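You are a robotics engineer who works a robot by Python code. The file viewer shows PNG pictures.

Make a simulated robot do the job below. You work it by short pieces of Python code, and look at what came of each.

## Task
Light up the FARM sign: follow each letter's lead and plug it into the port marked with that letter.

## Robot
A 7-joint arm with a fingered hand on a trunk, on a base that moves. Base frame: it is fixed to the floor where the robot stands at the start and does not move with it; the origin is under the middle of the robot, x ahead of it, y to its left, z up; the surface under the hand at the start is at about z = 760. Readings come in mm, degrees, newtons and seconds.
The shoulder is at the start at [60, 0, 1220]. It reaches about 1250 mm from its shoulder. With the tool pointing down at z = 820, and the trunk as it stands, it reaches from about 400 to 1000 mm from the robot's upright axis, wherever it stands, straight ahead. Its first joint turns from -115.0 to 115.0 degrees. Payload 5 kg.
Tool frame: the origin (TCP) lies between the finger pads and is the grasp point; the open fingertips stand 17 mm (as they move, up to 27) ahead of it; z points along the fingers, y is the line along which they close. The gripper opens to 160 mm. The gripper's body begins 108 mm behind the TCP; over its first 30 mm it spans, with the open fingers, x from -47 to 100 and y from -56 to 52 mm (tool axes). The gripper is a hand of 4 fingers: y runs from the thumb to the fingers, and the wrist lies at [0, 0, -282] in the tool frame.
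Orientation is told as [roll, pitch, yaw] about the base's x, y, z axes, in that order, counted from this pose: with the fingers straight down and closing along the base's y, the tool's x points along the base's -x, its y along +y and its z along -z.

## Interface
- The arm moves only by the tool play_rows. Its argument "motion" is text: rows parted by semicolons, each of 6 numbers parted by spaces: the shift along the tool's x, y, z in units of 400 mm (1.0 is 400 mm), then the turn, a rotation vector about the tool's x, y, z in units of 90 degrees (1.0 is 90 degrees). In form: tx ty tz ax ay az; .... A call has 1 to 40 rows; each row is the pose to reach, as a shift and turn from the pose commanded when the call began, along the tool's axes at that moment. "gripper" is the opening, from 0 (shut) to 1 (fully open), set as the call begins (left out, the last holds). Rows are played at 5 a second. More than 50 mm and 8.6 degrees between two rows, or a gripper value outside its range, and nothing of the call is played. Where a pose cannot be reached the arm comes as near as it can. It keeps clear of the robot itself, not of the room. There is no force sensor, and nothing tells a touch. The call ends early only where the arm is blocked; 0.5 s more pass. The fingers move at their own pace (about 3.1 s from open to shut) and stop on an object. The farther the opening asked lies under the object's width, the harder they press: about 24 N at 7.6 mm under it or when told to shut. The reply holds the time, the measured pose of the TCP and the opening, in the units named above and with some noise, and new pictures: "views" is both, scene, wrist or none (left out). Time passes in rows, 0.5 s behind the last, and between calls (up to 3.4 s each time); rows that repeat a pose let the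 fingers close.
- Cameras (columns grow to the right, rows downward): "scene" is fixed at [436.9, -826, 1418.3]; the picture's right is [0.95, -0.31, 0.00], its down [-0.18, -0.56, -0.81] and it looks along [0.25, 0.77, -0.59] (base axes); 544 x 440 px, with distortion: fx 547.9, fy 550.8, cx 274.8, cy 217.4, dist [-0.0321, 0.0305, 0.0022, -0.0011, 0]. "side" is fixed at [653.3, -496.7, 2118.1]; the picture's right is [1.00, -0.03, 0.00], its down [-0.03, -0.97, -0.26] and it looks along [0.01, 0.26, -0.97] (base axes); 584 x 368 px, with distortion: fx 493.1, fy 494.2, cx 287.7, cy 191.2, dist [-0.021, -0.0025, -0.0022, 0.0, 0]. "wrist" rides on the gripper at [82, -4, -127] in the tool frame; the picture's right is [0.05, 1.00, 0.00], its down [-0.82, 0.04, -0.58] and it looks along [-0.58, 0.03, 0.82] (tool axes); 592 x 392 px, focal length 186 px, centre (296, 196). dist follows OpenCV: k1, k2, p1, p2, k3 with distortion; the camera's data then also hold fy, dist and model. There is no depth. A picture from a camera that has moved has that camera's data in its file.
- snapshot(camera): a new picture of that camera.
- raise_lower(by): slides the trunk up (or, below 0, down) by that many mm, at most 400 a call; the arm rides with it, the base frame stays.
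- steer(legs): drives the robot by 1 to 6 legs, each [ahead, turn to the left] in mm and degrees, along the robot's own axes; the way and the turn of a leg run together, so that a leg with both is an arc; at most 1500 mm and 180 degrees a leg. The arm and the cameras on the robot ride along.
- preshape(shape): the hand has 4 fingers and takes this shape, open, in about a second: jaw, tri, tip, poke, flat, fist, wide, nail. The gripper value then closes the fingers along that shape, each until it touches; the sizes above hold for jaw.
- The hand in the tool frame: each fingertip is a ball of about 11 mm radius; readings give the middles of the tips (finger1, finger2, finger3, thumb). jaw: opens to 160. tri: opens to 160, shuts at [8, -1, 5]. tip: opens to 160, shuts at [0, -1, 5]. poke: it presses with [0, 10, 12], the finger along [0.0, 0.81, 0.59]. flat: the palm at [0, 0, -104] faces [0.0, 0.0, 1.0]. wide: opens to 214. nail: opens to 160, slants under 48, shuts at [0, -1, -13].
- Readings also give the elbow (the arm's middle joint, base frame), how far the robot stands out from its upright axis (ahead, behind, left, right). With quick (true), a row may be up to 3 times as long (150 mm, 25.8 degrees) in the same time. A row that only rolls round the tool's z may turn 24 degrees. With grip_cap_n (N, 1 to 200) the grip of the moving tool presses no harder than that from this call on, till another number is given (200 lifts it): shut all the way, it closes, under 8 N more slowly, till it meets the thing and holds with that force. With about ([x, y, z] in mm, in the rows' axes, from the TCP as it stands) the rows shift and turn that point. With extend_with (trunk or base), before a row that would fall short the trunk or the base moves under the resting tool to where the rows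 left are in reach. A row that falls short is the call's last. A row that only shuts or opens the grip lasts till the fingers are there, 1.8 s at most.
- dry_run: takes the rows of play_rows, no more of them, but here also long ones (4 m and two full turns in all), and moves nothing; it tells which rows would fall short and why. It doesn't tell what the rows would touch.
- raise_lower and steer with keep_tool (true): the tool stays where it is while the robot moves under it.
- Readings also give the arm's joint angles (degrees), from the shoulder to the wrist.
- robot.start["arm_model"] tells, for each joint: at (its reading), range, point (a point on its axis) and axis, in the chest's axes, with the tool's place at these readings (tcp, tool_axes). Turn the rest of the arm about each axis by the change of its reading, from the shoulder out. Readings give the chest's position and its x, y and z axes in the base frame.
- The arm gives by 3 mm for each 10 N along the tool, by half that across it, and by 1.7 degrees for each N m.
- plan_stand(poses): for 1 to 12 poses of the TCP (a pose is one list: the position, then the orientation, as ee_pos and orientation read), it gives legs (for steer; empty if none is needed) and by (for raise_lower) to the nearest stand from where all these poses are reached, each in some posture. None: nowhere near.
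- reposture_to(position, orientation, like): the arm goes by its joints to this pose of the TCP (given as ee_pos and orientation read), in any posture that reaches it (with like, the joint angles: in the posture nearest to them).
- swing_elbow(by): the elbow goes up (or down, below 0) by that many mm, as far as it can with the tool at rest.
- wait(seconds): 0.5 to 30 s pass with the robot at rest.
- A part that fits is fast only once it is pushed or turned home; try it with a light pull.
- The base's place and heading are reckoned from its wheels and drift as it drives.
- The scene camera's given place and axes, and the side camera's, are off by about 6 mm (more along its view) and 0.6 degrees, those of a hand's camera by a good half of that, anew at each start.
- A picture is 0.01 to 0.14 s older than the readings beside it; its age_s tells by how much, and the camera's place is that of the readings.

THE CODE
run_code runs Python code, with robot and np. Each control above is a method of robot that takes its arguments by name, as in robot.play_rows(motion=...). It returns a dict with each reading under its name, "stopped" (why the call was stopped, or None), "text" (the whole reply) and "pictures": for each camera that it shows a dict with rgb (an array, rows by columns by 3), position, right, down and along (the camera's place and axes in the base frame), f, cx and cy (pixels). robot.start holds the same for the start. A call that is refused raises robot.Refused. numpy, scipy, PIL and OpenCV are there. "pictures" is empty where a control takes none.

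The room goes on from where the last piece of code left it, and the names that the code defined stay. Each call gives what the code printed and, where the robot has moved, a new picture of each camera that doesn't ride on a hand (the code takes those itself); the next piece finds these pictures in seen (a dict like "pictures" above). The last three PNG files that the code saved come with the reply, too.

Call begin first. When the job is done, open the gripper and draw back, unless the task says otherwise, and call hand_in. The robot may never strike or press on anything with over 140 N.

Request:
begin()

```text
The code runs in /workdir/runs/start0.
clock: 0.0
ee_pos: [625.9, -125.2, 1062.3]
orientation: [0.0, 0.1, 0.1]
grip_width: 160.1
shape: jaw
fingertips: [[29.9, 90.5, 7.0], [-0.1, 89.9, 7.0], [-30.2, 90.1, 7.3], [-0.4, -91.3, 4.3]]
joint angles: [29.1, 24.9, 20.3, 114.5, -12.4, 42.6, -91.4]
elbow: [283.7, -104.3, 1658.6]
trunk travel left (down, up): [-575.0, 415.0]
robot x, y, heading: [-3.6, 0.4, -0.0]
stands out: [681.0, 310.0, 350.0, 350.0]
chest position: [0.0, 0.5, 1218.8]
chest axes: [[1.0, 0.0, -0.0001], [0.0, 1.0, 0.0], [0.0001, 0.0, 1.0]]
at 0 s; pictures: scene, side
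```

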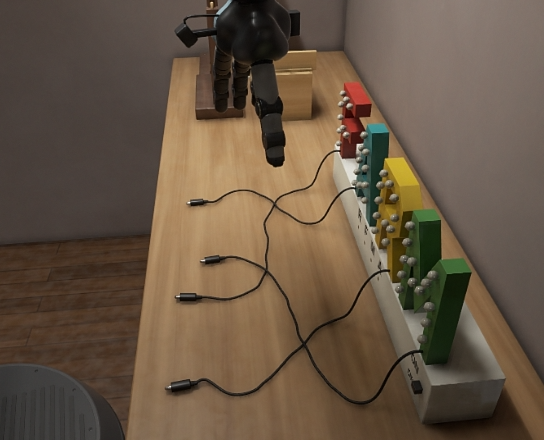

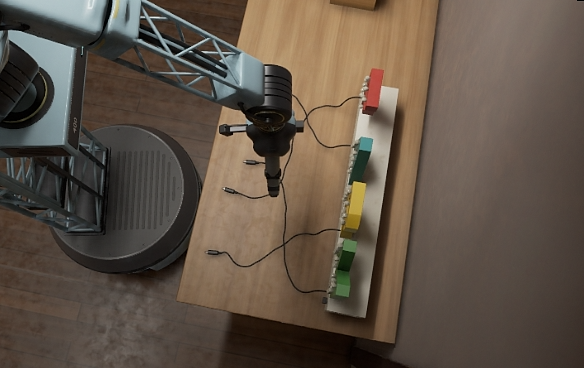

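```python
from PIL import Image
import cv2, json
print(robot.start.keys())
print(robot.start['arm_model'])
print(robot.start['text'])
def save(p,name,scale=2,crop=None):
    im=Image.fromarray(np.asarray(p['rgb'] if isinstance(p,dict) else p).astype(np.uint8))
    if crop: im=im.crop(crop)
    im=im.resize((int(im.width*scale),int(im.height*scale)),Image.BICUBIC)
    im.save(name)
r=robot.snapshot(camera='wrist')
print(r.keys()); 
pw=r['pictures']['wrist']
print({k:v for k,v in pw.items() if k!='rgb'})
save(pw,'w.png',2.5)
ps=robot.snapshot(camera='scene')['pictures']['scene']
pd=robot.snapshot(camera='side')['pictures']['side']
print({k:v for k,v in ps.items() if k!='rgb'})
print({k:v for k,v in pd.items() if k!='rgb'})
save(ps,'s.png',3,(130,60,544,440))
save(pd,'d.png',4,(160,40,440,350))
```

```text
dict_keys(['stopped', 'text', 'clock', 'ee_pos', 'orientation', 'grip_width', 'shape', 'fingertips', 'joint angles', 'elbow', 'trunk travel left (down, up)', 'robot x, y, heading', 'stands out', 'chest position', 'chest axes', 'pictures', 'arm_model'])
{'at': [29.15, 24.94, 20.3, 114.5, -12.43, 42.61, -91.4], 'range': [[-112.0, 112.0], [-18.0, 155.0], [-147.0, 147.0], [2.0, 147.0], [-164.0, 164.0], [-115.0, 115.0], [-172.0, 172.0]], 'point': [[59.9, 0.0, -99.9], [59.9, 0.0, 0.1], [115.1, -30.8, 135.9], [283.1, -107.3, 435.7], [413.7, -119.8, 355.7], [625.9, -124.8, 125.1], [625.9, -124.7, 55.1]], 'axis': [[0.0001, 0.0, -1.0], [0.4871, 0.8734, 0.0], [0.3682, -0.2054, 0.9068], [0.1821, 0.9723, 0.1463], [0.677, -0.016, -0.7358], [0.0243, 0.9997, 0.0006], [0.0002, 0.0006, -1.0]], 'slides': [False, False, False, False, False, False, False], 'tcp': [625.9, -124.6, -156.6], 'tool_axes': [[-1.0, 0.0, -0.0002], [0.0, 1.0, 0.0006], [0.0002, 0.0006, -1.0]]}
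clock: 0.0
ee_pos: [625.9, -125.2, 1062.3]
orientation: [0.0, 0.1, 0.1]
grip_width: 160.1
shape: jaw
fingertips: [[29.9, 90.5, 7.0], [-0.1, 89.9, 7.0], [-30.2, 90.1, 7.3], [-0.4, -91.3, 4.3]]
joint angles: [29.1, 24.9, 20.3, 114.5, -12.4, 42.6, -91.4]
elbow: [283.7, -104.3, 1658.6]
trunk travel left (down, up): [-575.0, 415.0]
robot x, y, heading: [-3.6, 0.4, -0.0]
stands out: [681.0, 310.0, 350.0, 350.0]
chest position: [0.0, 0.5, 1218.8]
chest axes: [[1.0, 0.0, -0.0001], [0.0, 1.0, 0.0], [0.0001, 0.0, 1.0]]
dict_keys(['stopped', 'text', 'taken', 'pictures'])
{'position': array([ 545.3, -128.3, 1191.5]), 'right': array([-0.0514,  0.9987,  0.0016]), 'down': array([0.8159, 0.041 , 0.5768]), 'along': array([ 0.5759,  0.0309, -0.8168]), 'f': 186.3, 'cx': 296.0, 'cy': 196.0, 'age_s': 0.029}
{'position': array([ 436.9, -826. , 1418.3]), 'right': array([ 0.9508, -0.3097,  0.    ]), 'down': array([-0.1836, -0.5636, -0.8054]), 'along': array([ 0.2494,  0.7658, -0.5927]), 'f': 547.9, 'cx': 274.8, 'cy': 217.4, 'fy': 550.8, 'dist': array([-0.0321,  0.0305,  0.0022, -0.0011,  0.    ]), 'model': 'radial', 'age_s': 0.115}
{'position': array([ 653.3, -496.7, 2118.1]), 'right': array([ 0.9996, -0.0282,  0.    ]), 'down': array([-0.0272, -0.966 , -0.2569]), 'along': array([ 0.0072,  0.2568, -0.9664]), 'f': 493.1, 'cx': 287.7, 'cy': 191.2, 'fy': 494.2, 'dist': array([-0.021 , -0.0025, -0.0022,  0.    ,  0.    ]), 'model': 'radial', 'age_s': 0.059}
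at 0 s; pictures: w.png, s.png, d.png
```

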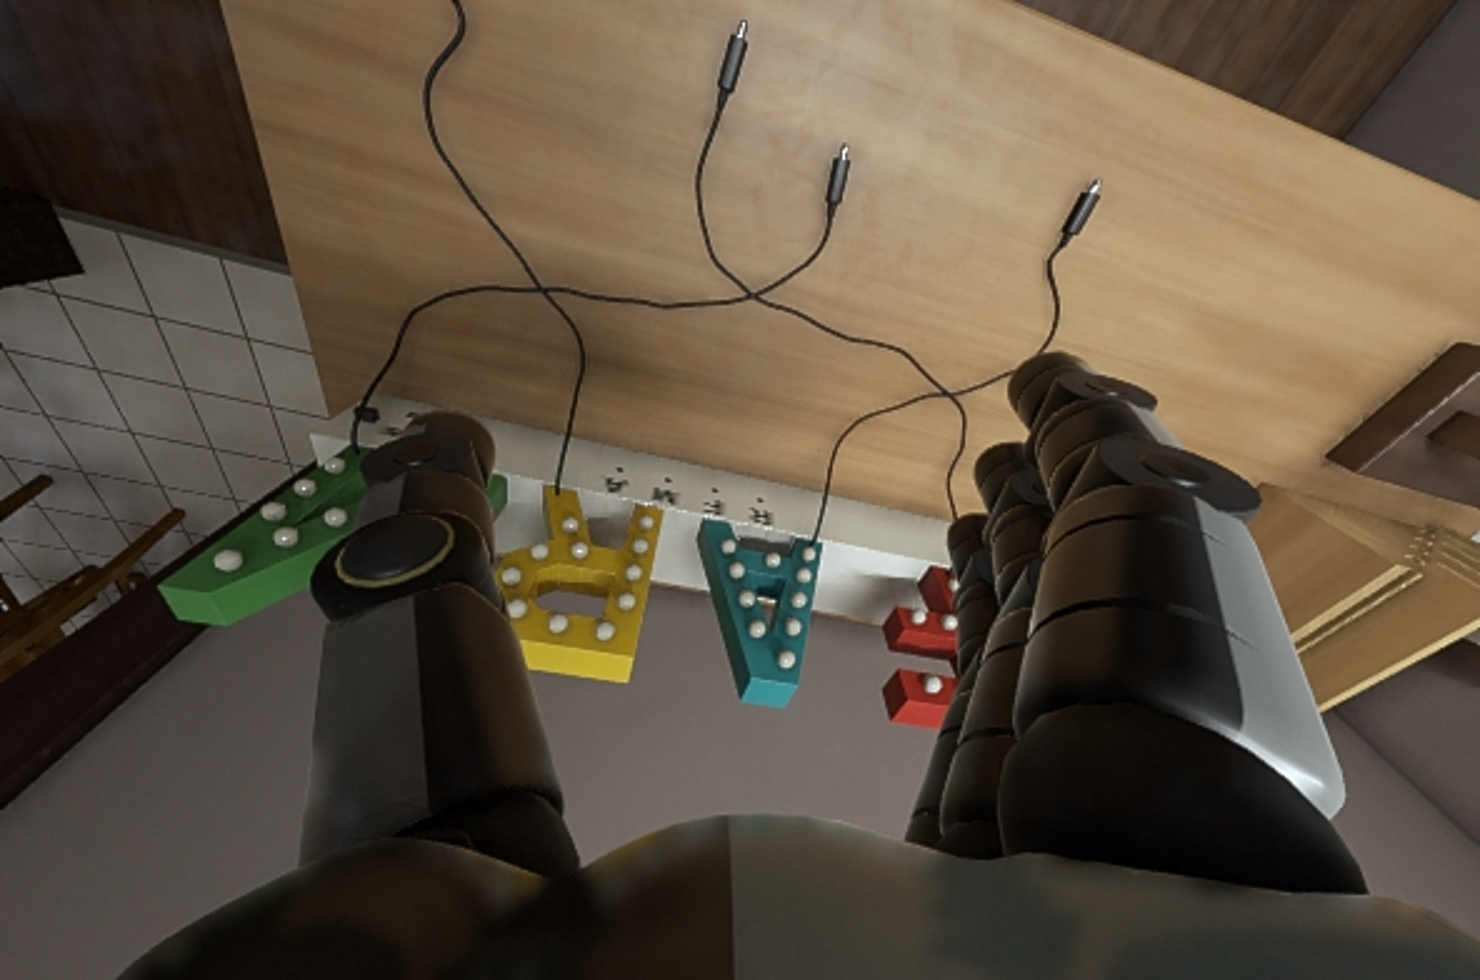

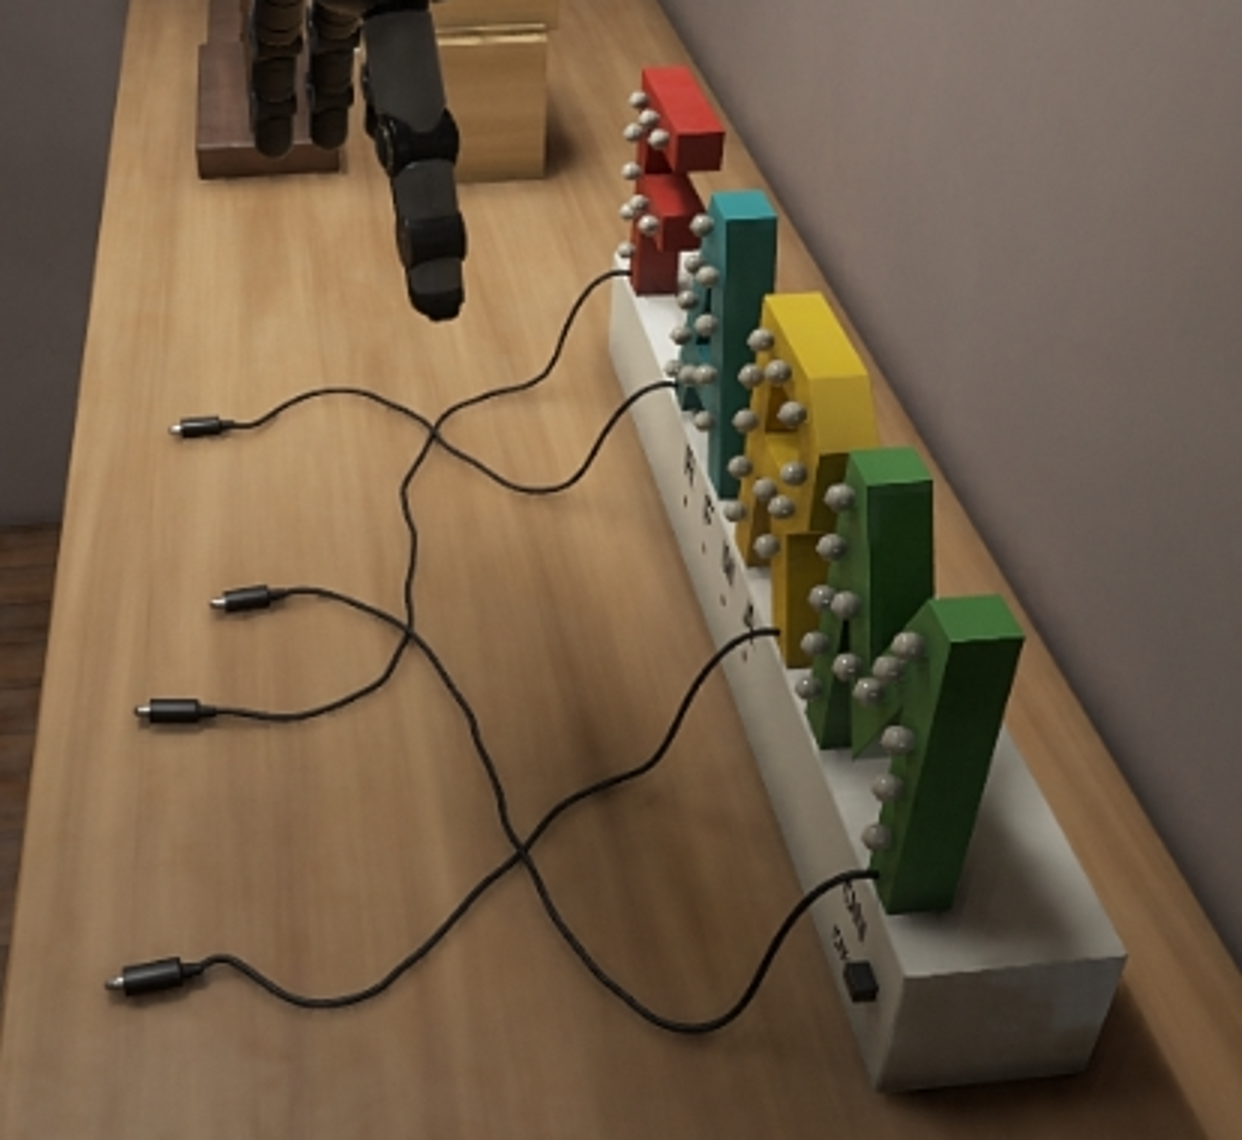

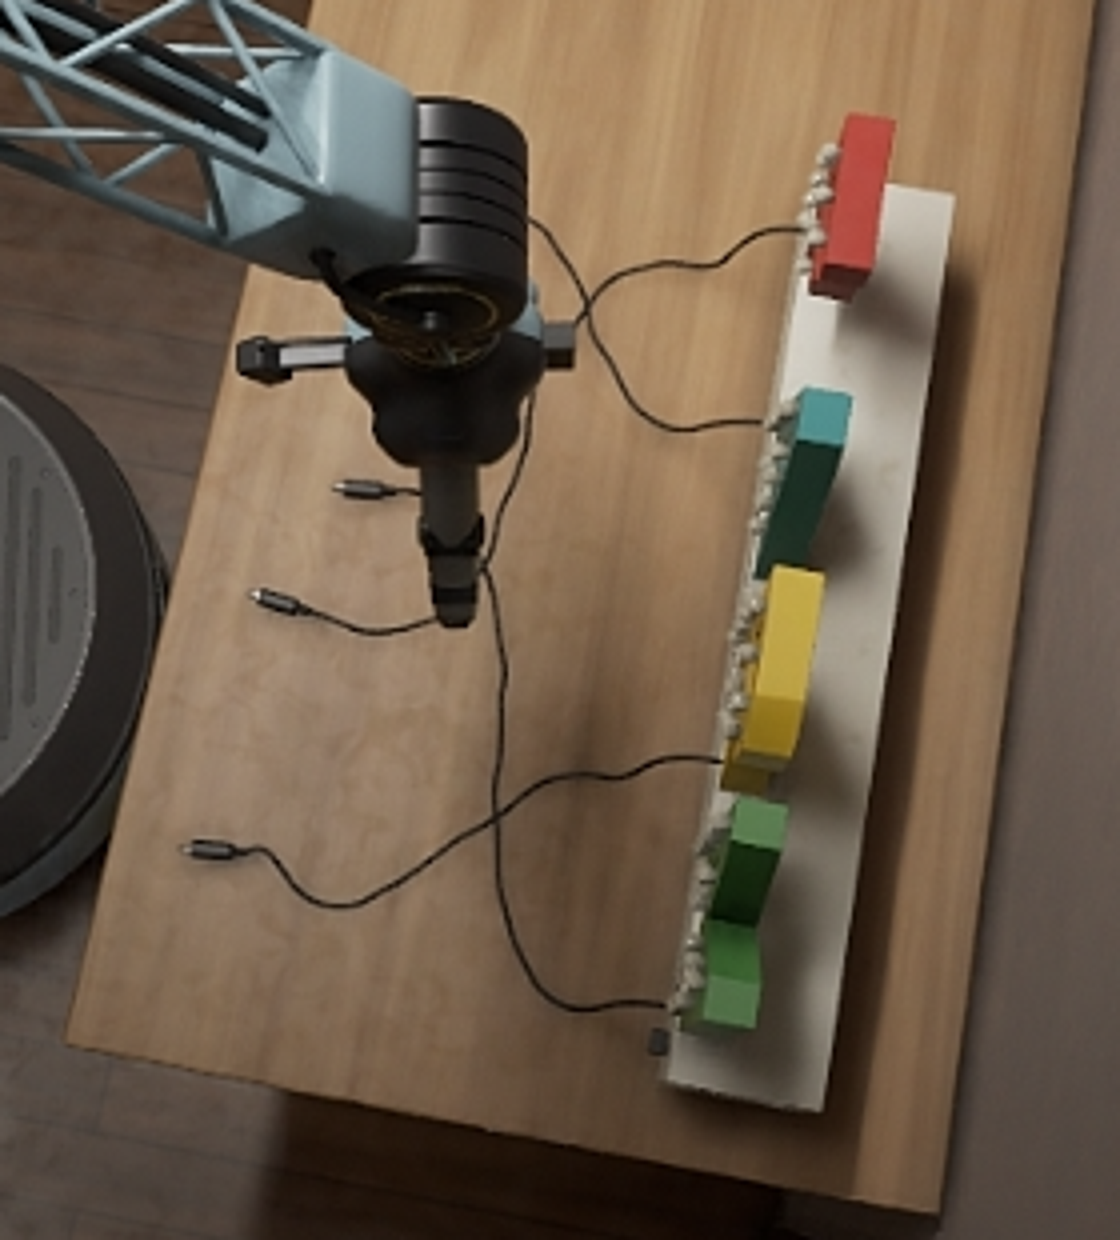

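```python
from scipy.spatial.transform import Rotation as Rot, Slerp
from scipy.optimize import least_squares
np.set_printoptions(precision=2,suppress=True,linewidth=160)
R0=np.diag([-1.,1,-1])
def ori2R(o): return Rot.from_euler('xyz',o,degrees=True).as_matrix()@R0
def R2ori(R): return Rot.from_matrix(R@R0.T).as_euler('xyz',degrees=True)
def Rz(a): return Rot.from_euler('z',a,degrees=True).as_matrix()
def Ry(a): return Rot.from_euler('y',a,degrees=True).as_matrix()
def Rx(a): return Rot.from_euler('x',a,degrees=True).as_matrix()
def camR(p):
    M=np.array([p['right'],p['down'],p['along']]).T
    u,s,vt=np.linalg.svd(M); return u@vt
def K_(p): return np.array([[p['f'],0,p['cx']],[0,p.get('fy',p['f']),p['cy']],[0,0,1.]])
def ray(p,uv):
    d=p.get('dist',np.zeros(5))
    n=cv2.undistortPoints(np.array([[uv]],float),K_(p),np.array(d,float))[0,0]
    v=camR(p)@np.array([n[0],n[1],1.]); return np.array(p['position'],float),v/np.linalg.norm(v)
def proj(p,X):
    X=np.atleast_2d(X).astype(float)
    c=(X-p['position'])@camR(p)
    uv,_=cv2.projectPoints(c,np.zeros(3),np.zeros(3),K_(p),np.array(p.get('dist',np.zeros(5)),float))
    return uv[:,0]
def onz(p,uv,z):
    o,v=ray(p,uv); return o+v*(z-o[2])/v[2]
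def tri(obs):
    A=np.zeros((3,3));b=np.zeros(3)
    for p,uv in obs:
        o,v=ray(p,uv);M=np.eye(3)-np.outer(v,v);A+=M;b+=M@o
    X=np.linalg.solve(A,b)
    return X,[np.round(proj(p,X)[0]-uv,1) for p,uv in obs]
S=lambda x,y:(130+x/3-.33,60+y/3-.33)
D=lambda x,y:(160+x/4-.37,40+y/4-.37)
W=lambda x,y:(x/2.5-.3,y/2.5-.3)
print('p1',tri([(ps,S(200,427)),(pw,W(1082,211))]))
print('p2',tri([(ps,S(247,599)),(pw,W(839,179)),(pd,D(364,489))]))
print('p3',tri([(ps,S(174,712)),(pw,W(732,63)),(pd,D(280,602))]))
print('p4',tri([(ps,S(152,977)),(pd,D(213,850))]))
for s,w in [((685,501),(760,500)),((704,548),(715,490)),((723,600),(668,480)),((745,655),(620,470))]:
    print('port',tri([(ps,S(*s)),(pw,W(*w))]))
print('corner top',tri([(ps,S(905,975)),(pd,D(668,1085))]))
print('corner top back',tri([(ps,S(1125,955)),(pd,D(823,1110))]))
print('M top',tri([(ps,S(950,641)),(pd,D(703,1022))]))
print('A top',tri([(ps,S(725,221)),(pd,D(799,442)),(pw,W(742,703))]))
for n,s,d in [('F',(630,273),(803,230)),('A',(676,385),(765,422)),('R',(779,633),(722,762)),('M',(877,875),(668,1005))]:
    print(n,tri([(ps,S(*s)),(pd,D(*d))]))
```

```text
p1 (array([570.6 , 155.01, 742.63]), [array([-3.2, -0. ]), array([-2.3,  3.6])])
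p2 (array([558.93, -46.96, 749.46]), [array([-4.3, -0.3]), array([0.7, 4.1]), array([0.4, 1.7])])
p3 (array([ 497.12, -133.48,  754.86]), [array([-4.6, -1.5]), array([1.6, 6. ]), array([-0.1,  2.3])])
p4 (array([ 455.11, -303.32,  744.25]), [array([-3.9, -0.3]), array([2. , 0.6])])
port (array([840.75, -91.77, 790.01]), [array([-0.4,  0.4]), array([0. , 0.4])])
port (array([ 830.  , -140.14,  791.42]), [array([-0.8,  0.6]), array([0. , 0.7])])
port (array([ 818.65, -188.82,  793.1 ]), [array([-0.8,  0.7]), array([0. , 0.7])])
port (array([ 808.2 , -236.7 ,  794.77]), [array([-1.1,  0.8]), array([0. , 0.9])])
corner top (array([ 755.6 , -474.6 ,  839.73]), [array([-3.4, -0.9]), array([1.3, 1. ])])
corner top back (array([ 852.82, -493.25,  836.68]), [array([-3.5, -1. ]), array([1.3, 1.2])])
M top (array([ 763.84, -443.53,  998.32]), [array([-3. , -0.6]), array([1.2, 0.9])])
A top (array([ 836.76, -111.39, 1009.79]), [array([ 1.1, -6.7]), array([0.9, 2. ]), array([ 0.5, -6.3])])
F (array([880.82, 108.07, 840.69]), [array([-2.7, -0.4]), array([1.9, 0.9])])
A (array([846.69, -36.98, 843.94]), [array([-4.3, -0.7]), array([2.7, 1.4])])
R (array([ 801.27, -270.27,  844.66]), [array([-3.2, -0.6]), array([1.6, 1. ])])
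M (array([ 761.01, -428.71,  851.19]), [array([-7.1, -1.8]), array([3. , 2.2])])
at 0 s; pictures: none, as the robot has not moved
```

```python
cmd={'p':np.array([625.9,-124.7,1062.2]),'R':ori2R([0,0.0,0.0])}
last={}
shots=[]
def rows_for(path):
    out=[]
    for p,R in path:
        t=cmd['R'].T@(np.array(p)-cmd['p'])/400
        a=Rot.from_matrix(cmd['R'].T@R).as_rotvec(degrees=True)/90
        out.append(' '.join('%.6f'%v for v in (*t,*a)))
    return '; '.join(out)
def interp(p0,R0_,p1,R1,step,astep,ease=False):
    ang=np.degrees(Rot.from_matrix(R0_.T@R1).magnitude())
    n=max(1,int(np.ceil(max(np.linalg.norm(p1-p0)/step,ang/astep))))
    rv=Rot.from_matrix(R0_.T@R1).as_rotvec()
    return [(p0+(p1-p0)*k/n,R0_@Rot.from_rotvec(rv*k/n).as_matrix()) for k in range(1,n+1)]
def report(r):
    global last
    last=r
    e=np.array(r['ee_pos'])-cmd['p']; ea=Rot.from_matrix(ori2R(r['orientation'])@cmd['R'].T).as_rotvec(degrees=True)
    print('t',r['clock'],'pos',r['ee_pos'],'ori',r['orientation'],'grip',r['grip_width'],'err',e,ea,'stop',r['stopped'])
def play(path,hold=0,**kw):
    path=list(path)+[path[-1]]*hold
    while path:
        ch,path=path[:40],path[40:]
        r=robot.play_rows(motion=rows_for(ch),**kw)
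        cmd['p'],cmd['R']=np.array(ch[-1][0],float),ch[-1][1]
        if r['stopped'] or 'short' in r['text']:
            print('!!',r['text']); report(r)
            cmd['p'],cmd['R']=np.array(r['ee_pos']),ori2R(r['orientation'])
            raise RuntimeError('stopped')
    report(r)
    return r
def goto(p=None,R=None,step=30,astep=6,hold=1,**kw):
    p=cmd['p'] if p is None else np.array(p,float); R=cmd['R'] if R is None else R
    return play(interp(cmd['p'],cmd['R'],p,R,step,astep),hold=hold,**kw)
def dry(p,R):
    r=robot.dry_run(motion=rows_for(interp(cmd['p'],cmd['R'],np.array(p,float),R,100,25))); print(r['text'])
def snap(cam='wrist'):
    p=robot.snapshot(camera=cam)['pictures'][cam]
    p=dict(p); p['cmd_p']=cmd['p'].copy(); p['cmd_R']=cmd['R'].copy()
    if last: p['ee']=np.array(last['ee_pos']); p['eR']=ori2R(last['orientation'])
    if cam=='wrist': shots.append(p)
    return p
def pose(yaw,tilt):
    # tilt>0: fingers lean toward the tool's -x (away from the camera side)
    return Rz(yaw)@Ry(-tilt)@R0
r=robot.preshape(shape='nail'); print(r['text']); last=r
r=goto(gripper=0.15,hold=12); print(r['text'])
p=snap(); save(p,'w.png',2.5)
save(snap('scene'),'s.png',5,(160,0,340,200))
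print(pose(0,30))
```

```text
clock: 0.9
ee_pos: [625.9, -125.2, 1062.3]
orientation: [0.0, 0.1, 0.1]
grip_width: 160.1
shape: nail
fingertips: [[30.2, 122.2, -13.0], [-0.1, 89.9, 7.0], [-30.5, 122.1, -12.9], [-0.8, -92.1, 4.3]]
joint angles: [29.2, 24.9, 20.3, 114.5, -12.4, 42.6, -91.4]
elbow: [283.7, -104.3, 1658.6]
trunk travel left (down, up): [-575.0, 415.0]
robot x, y, heading: [-3.6, 0.4, -0.0]
stands out: [681.0, 310.0, 350.0, 350.0]
chest position: [0.0, 0.5, 1218.8]
chest axes: [[1.0, 0.0, -0.0001], [0.0, 1.0, 0.0], [0.0001, 0.0, 1.0]]
t 6.0 pos [625.9, -125.2, 1062.3] ori [0.0, 0.1, 0.1] grip 24.0 err [ 0.  -0.5  0.1] [-0.   0.1  0.1] stop None
clock: 6.0
ee_pos: [625.9, -125.2, 1062.3]
orientation: [0.0, 0.1, 0.1]
grip_width: 24.0
shape: nail
fingertips: [[29.4, 124.4, -15.3], [0.4, 22.9, -11.9], [-30.0, 124.5, -14.7], [-0.4, -25.1, -13.6]]
joint angles: [29.1, 24.9, 20.3, 114.5, -12.4, 42.6, -91.4]
elbow: [283.7, -104.3, 1658.6]
joints allow a turn about the tool's z of: [330.0, -120.0]
trunk travel left (down, up): [-575.0, 415.0]
robot x, y, heading: [-3.6, 0.4, -0.0]
stands out: [681.0, 310.0, 350.0, 350.0]
chest position: [0.0, 0.5, 1218.8]
chest axes: [[1.0, 0.0, -0.0001], [0.0, 1.0, 0.0], [0.0001, 0.0, 1.0]]
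[[-0.87  0.    0.5 ]
 [ 0.    1.    0.  ]
 [-0.5   0.   -0.87]]
at 6 s; pictures: scene, side, w.png, s.png
```

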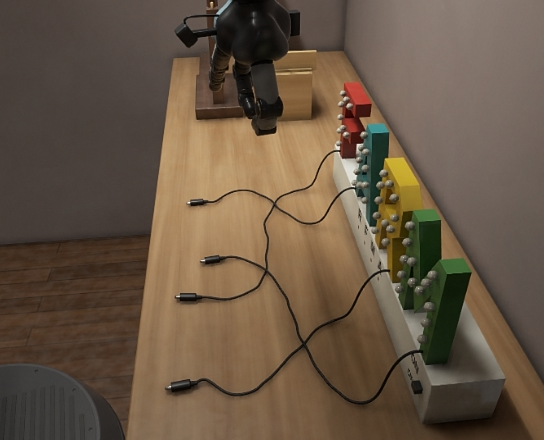

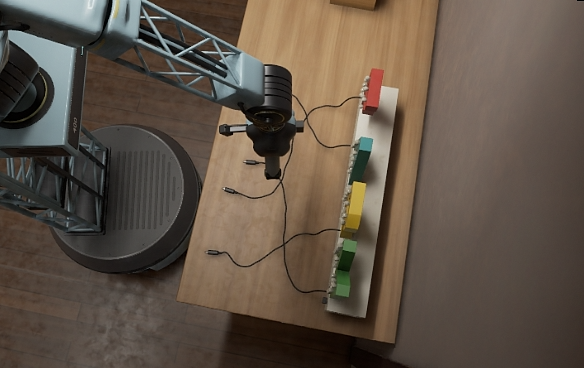

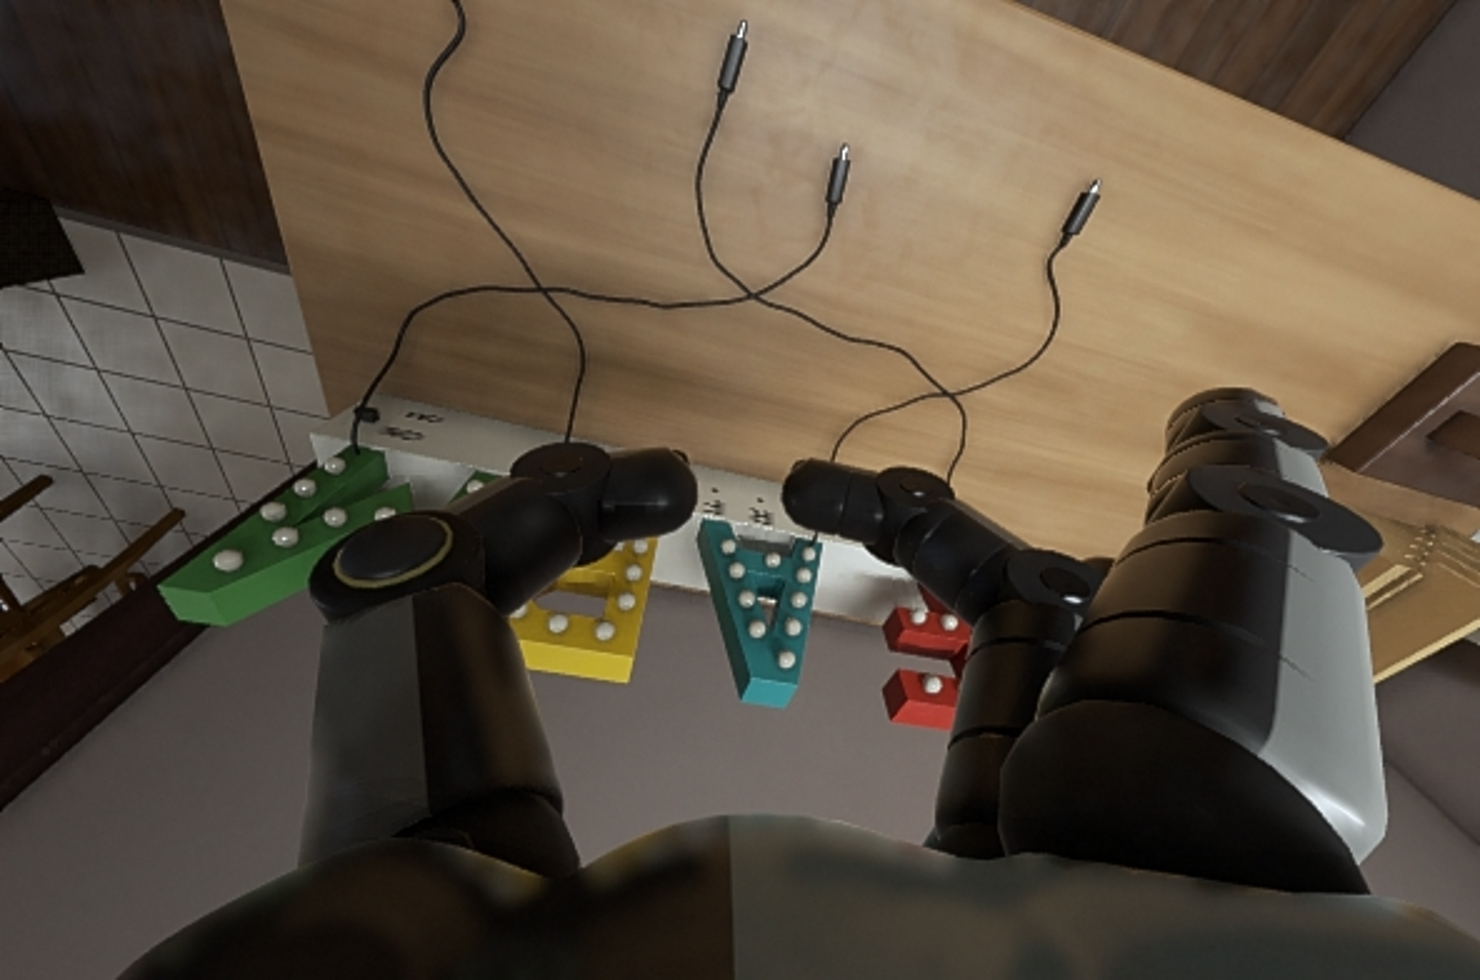

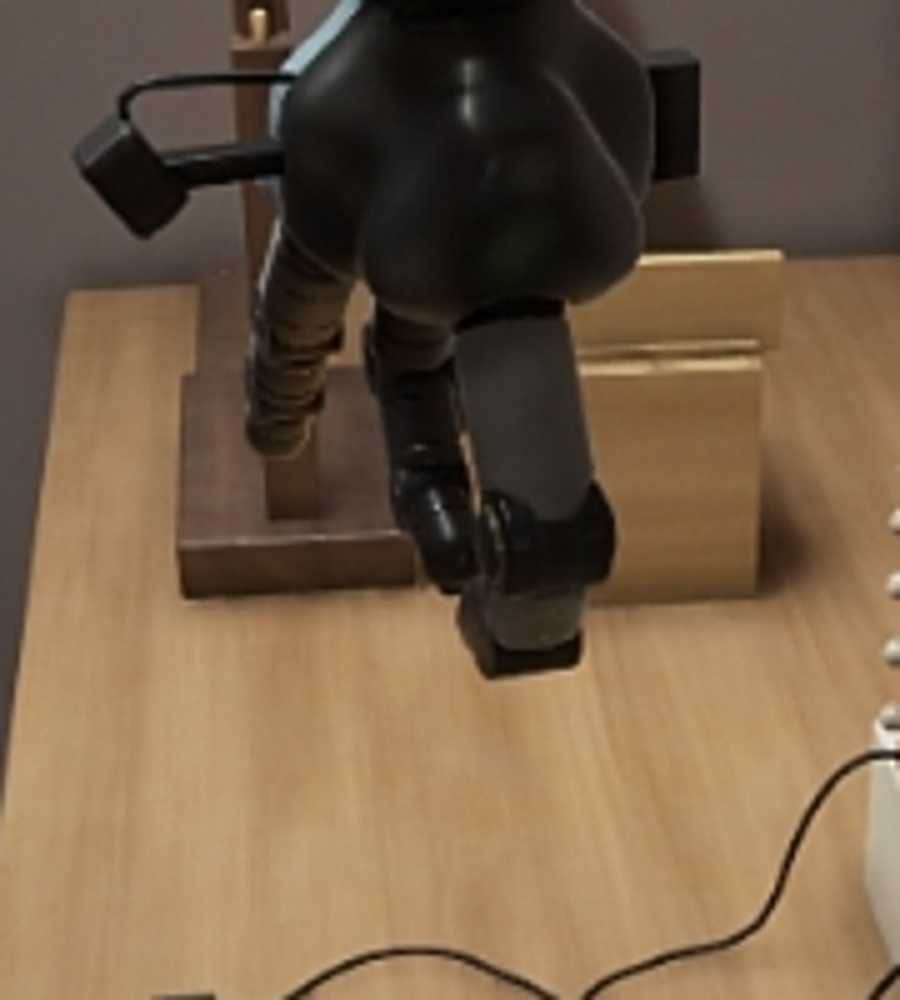

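```python
def view(p,R,**kw):
    goto(p,R,hold=3,**kw); return snap()
v1=view([680,-130,900],pose(-13,20),gripper=0.75)
save(v1,'a.png',2.5)
v2=view([740,-145,840],pose(-13,30))
save(v2,'b.png',2.5)
```

```text
t 8.3 pos [679.3, -130.0, 901.2] ori [0.1, -19.7, -13.0] grip 118.7 err [-0.7  0.   1.2] [0.16 0.27 0.03] stop None
t 9.6 pos [740.4, -143.8, 840.4] ori [0.1, -30.1, -13.0] grip 119.2 err [0.4 1.2 0.4] [ 0.06 -0.12  0.05] stop None
at 10 s; pictures: scene, side, a.png, b.png
```

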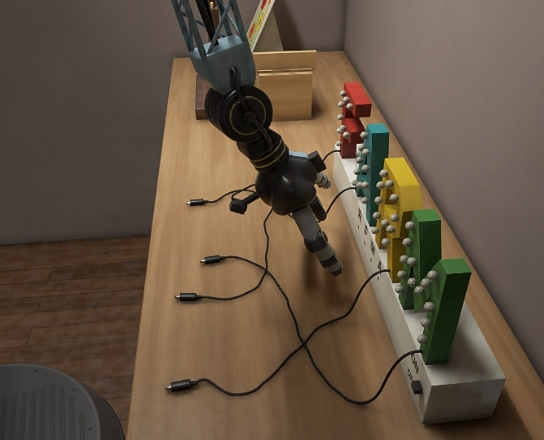

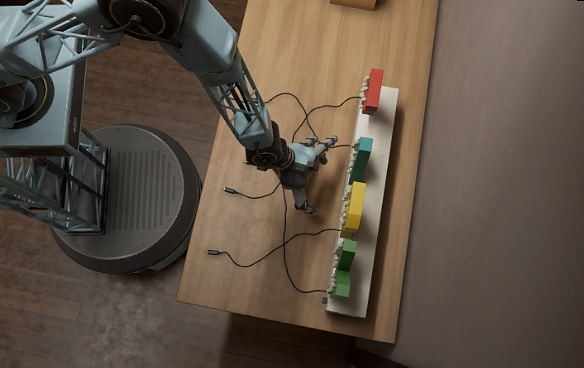

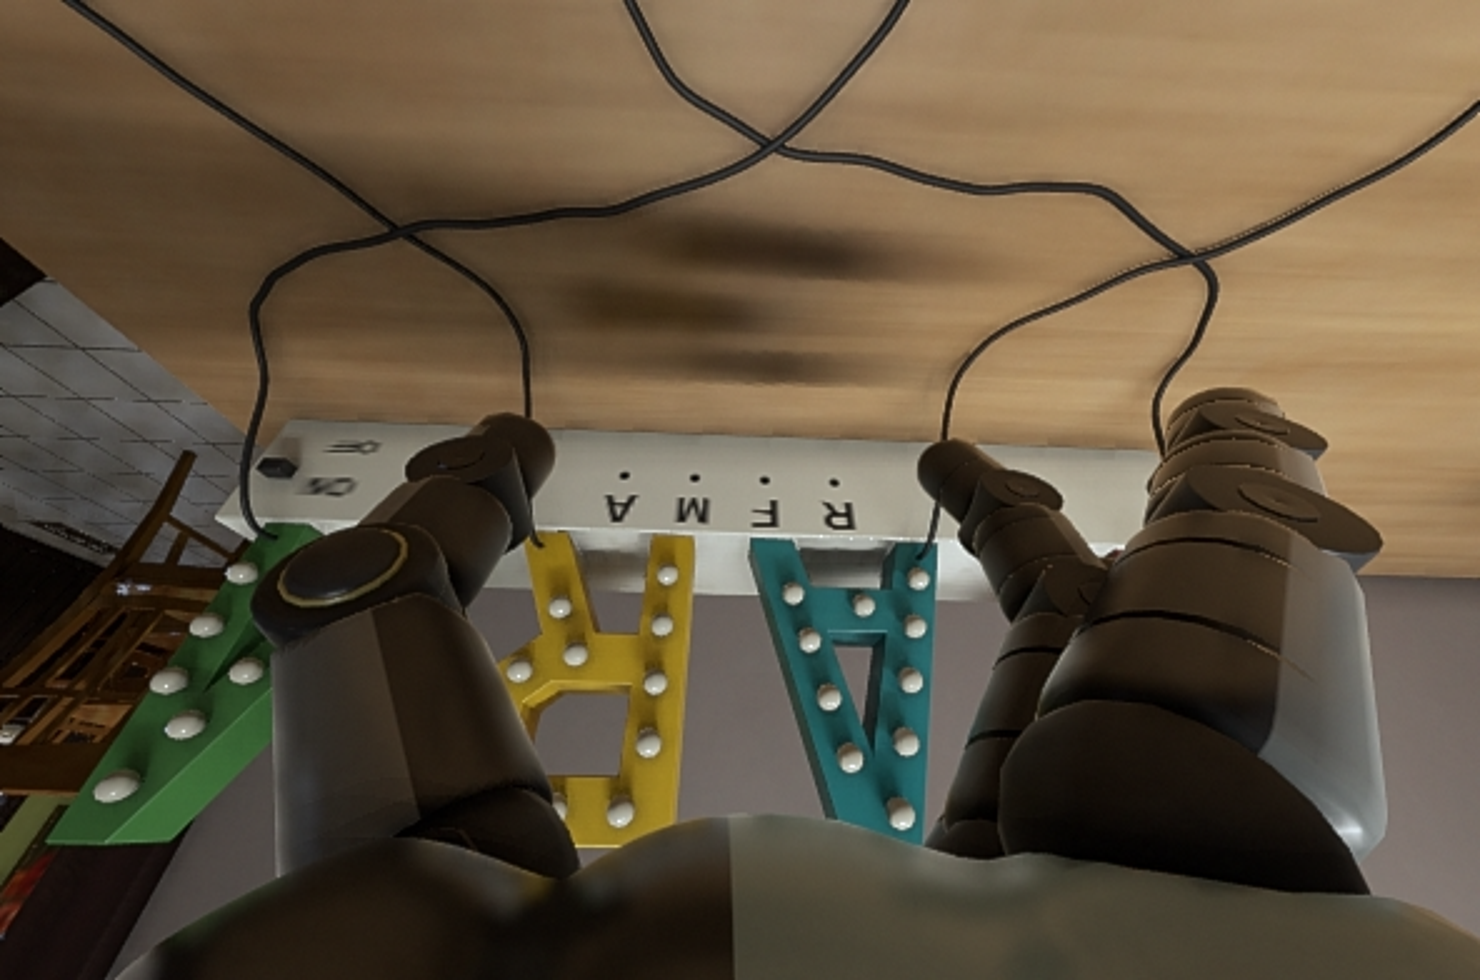

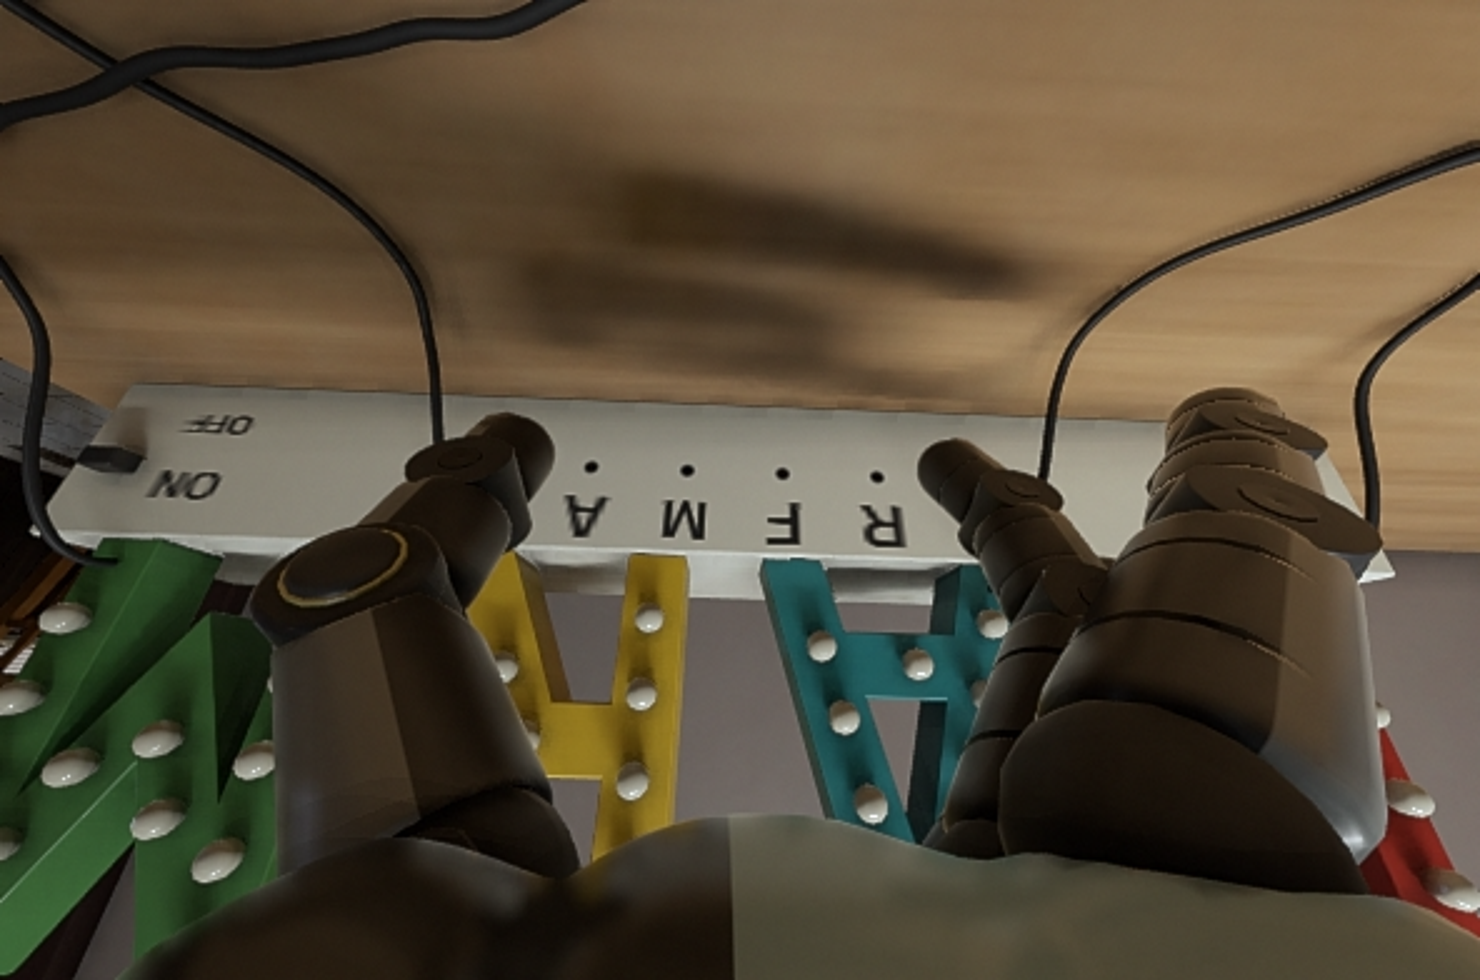

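```python
v3=view([745,-185,850],pose(10,25))
v4=view([750,-110,860],pose(-35,25))
v5=view([740,-150,900],pose(-13,0))
goto([660,-250,930],pose(-13,20))
v6=view([670,-420,900],pose(-13,25))
save(v3,'a.png',2);save(v4,'b.png',2);save(v6,'c.png',2.5)
```

```text
t 11.2 pos [745.7, -186.4, 851.2] ori [0.1, -25.2, 9.6] grip 118.7 err [ 0.7 -1.4  1.2] [ 0.12 -0.18 -0.36] stop None
t 13.5 pos [750.0, -109.5, 861.2] ori [0.0, -25.0, -34.8] grip 118.7 err [0.  0.5 1.2] [-0.  -0.   0.2] stop None
t 15.4 pos [740.6, -150.2, 901.7] ori [0.0, 0.1, -13.0] grip 118.7 err [ 0.6 -0.2  1.7] [0.02 0.1  0.  ] stop None
t 17.1 pos [660.6, -247.8, 929.3] ori [0.1, -19.9, -13.0] grip 118.7 err [ 0.6  2.2 -0.7] [0.11 0.08 0.03] stop None
t 19.0 pos [669.8, -420.0, 901.3] ori [-0.1, -25.1, -12.8] grip 118.7 err [-0.2  0.   1.3] [-0.11 -0.08  0.16] stop None
at 19 s; pictures: scene, side, a.png, b.png, c.png
```

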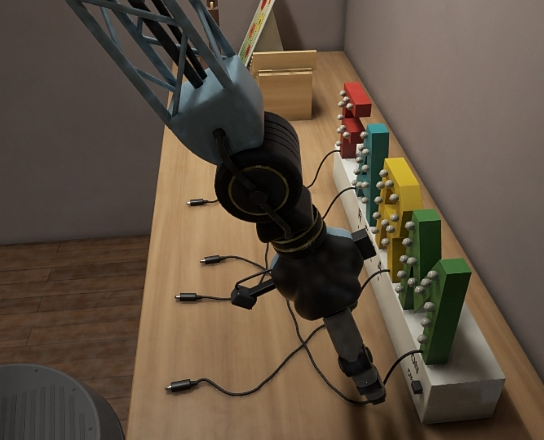

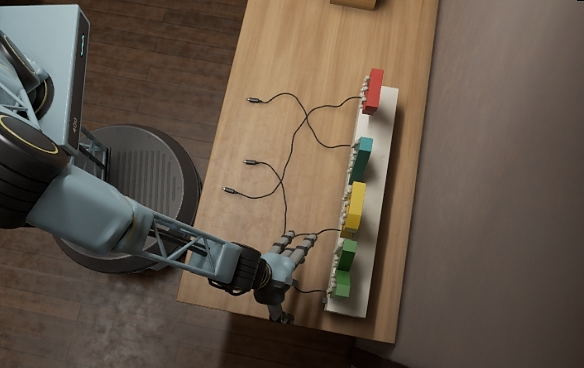

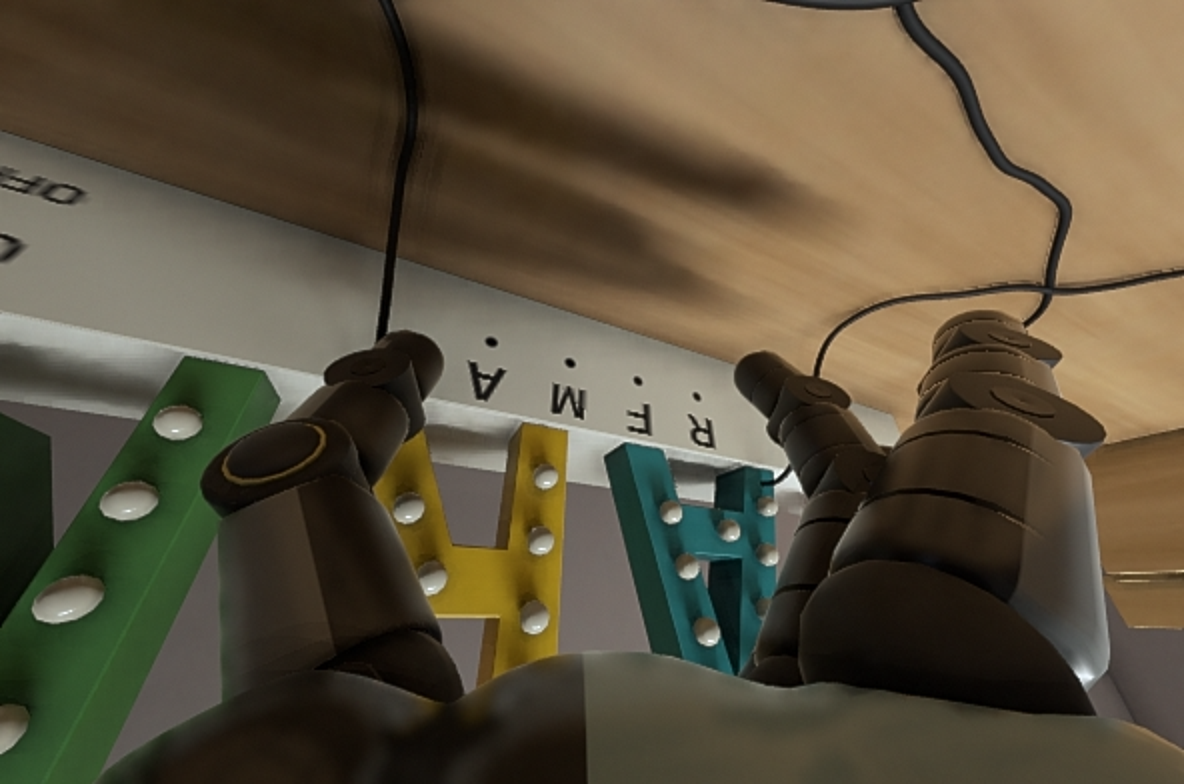

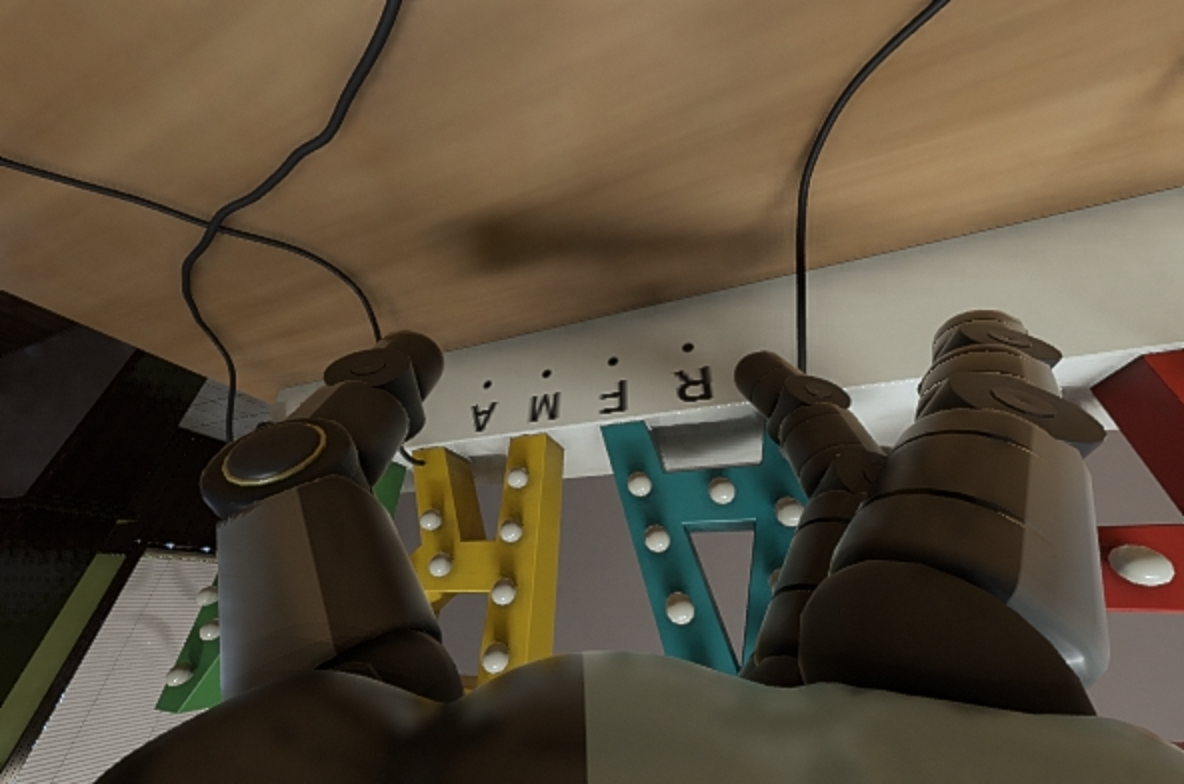

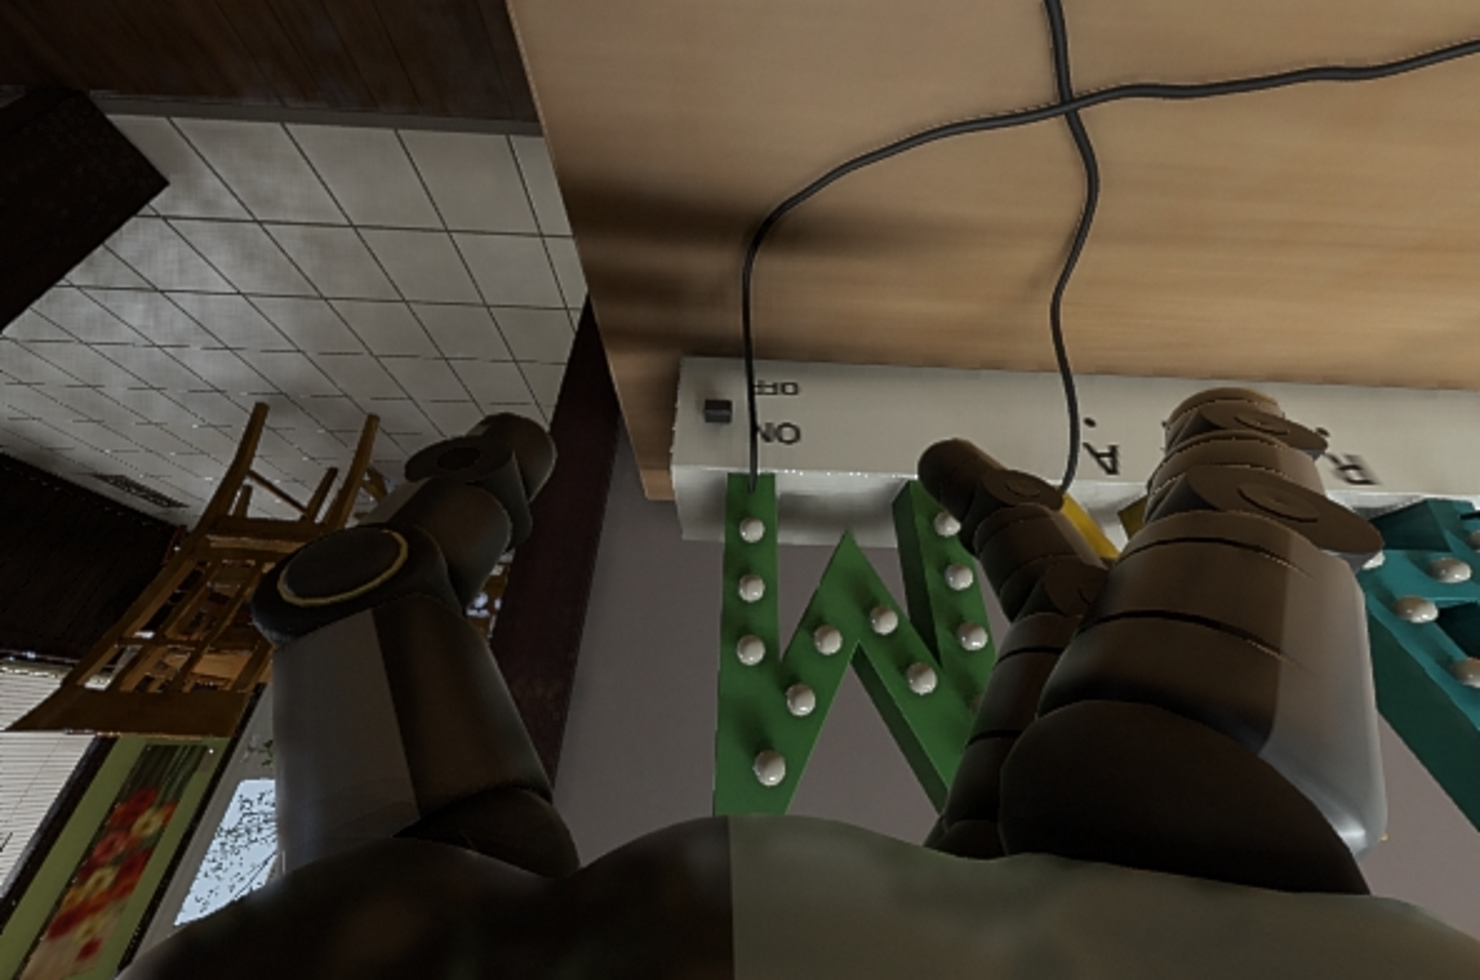

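```python
v7=view([530,-300,850],pose(-13,-10))
v8=view([560,-110,850],pose(-13,-10))
v9=view([630,130,850],pose(-13,-10))
save(v7,'a.png',2.5);save(v8,'b.png',2.5);save(v9,'c.png',2.5)
```

```text
t 21.0 pos [529.4, -299.6, 851.0] ori [0.0, 9.8, -13.1] grip 118.7 err [-0.6  0.4  1. ] [-0.05 -0.19 -0.1 ] stop None
t 23.1 pos [558.9, -109.2, 851.0] ori [0.0, 9.8, -13.1] grip 118.7 err [-1.1  0.8  1. ] [-0.05 -0.19 -0.1 ] stop None
t 25.6 pos [630.8, 130.0, 851.9] ori [0.0, 9.8, -13.1] grip 118.7 err [0.8 0.  1.9] [-0.05 -0.19 -0.1 ] stop None
at 26 s; pictures: scene, side, a.png, b.png, c.png
```

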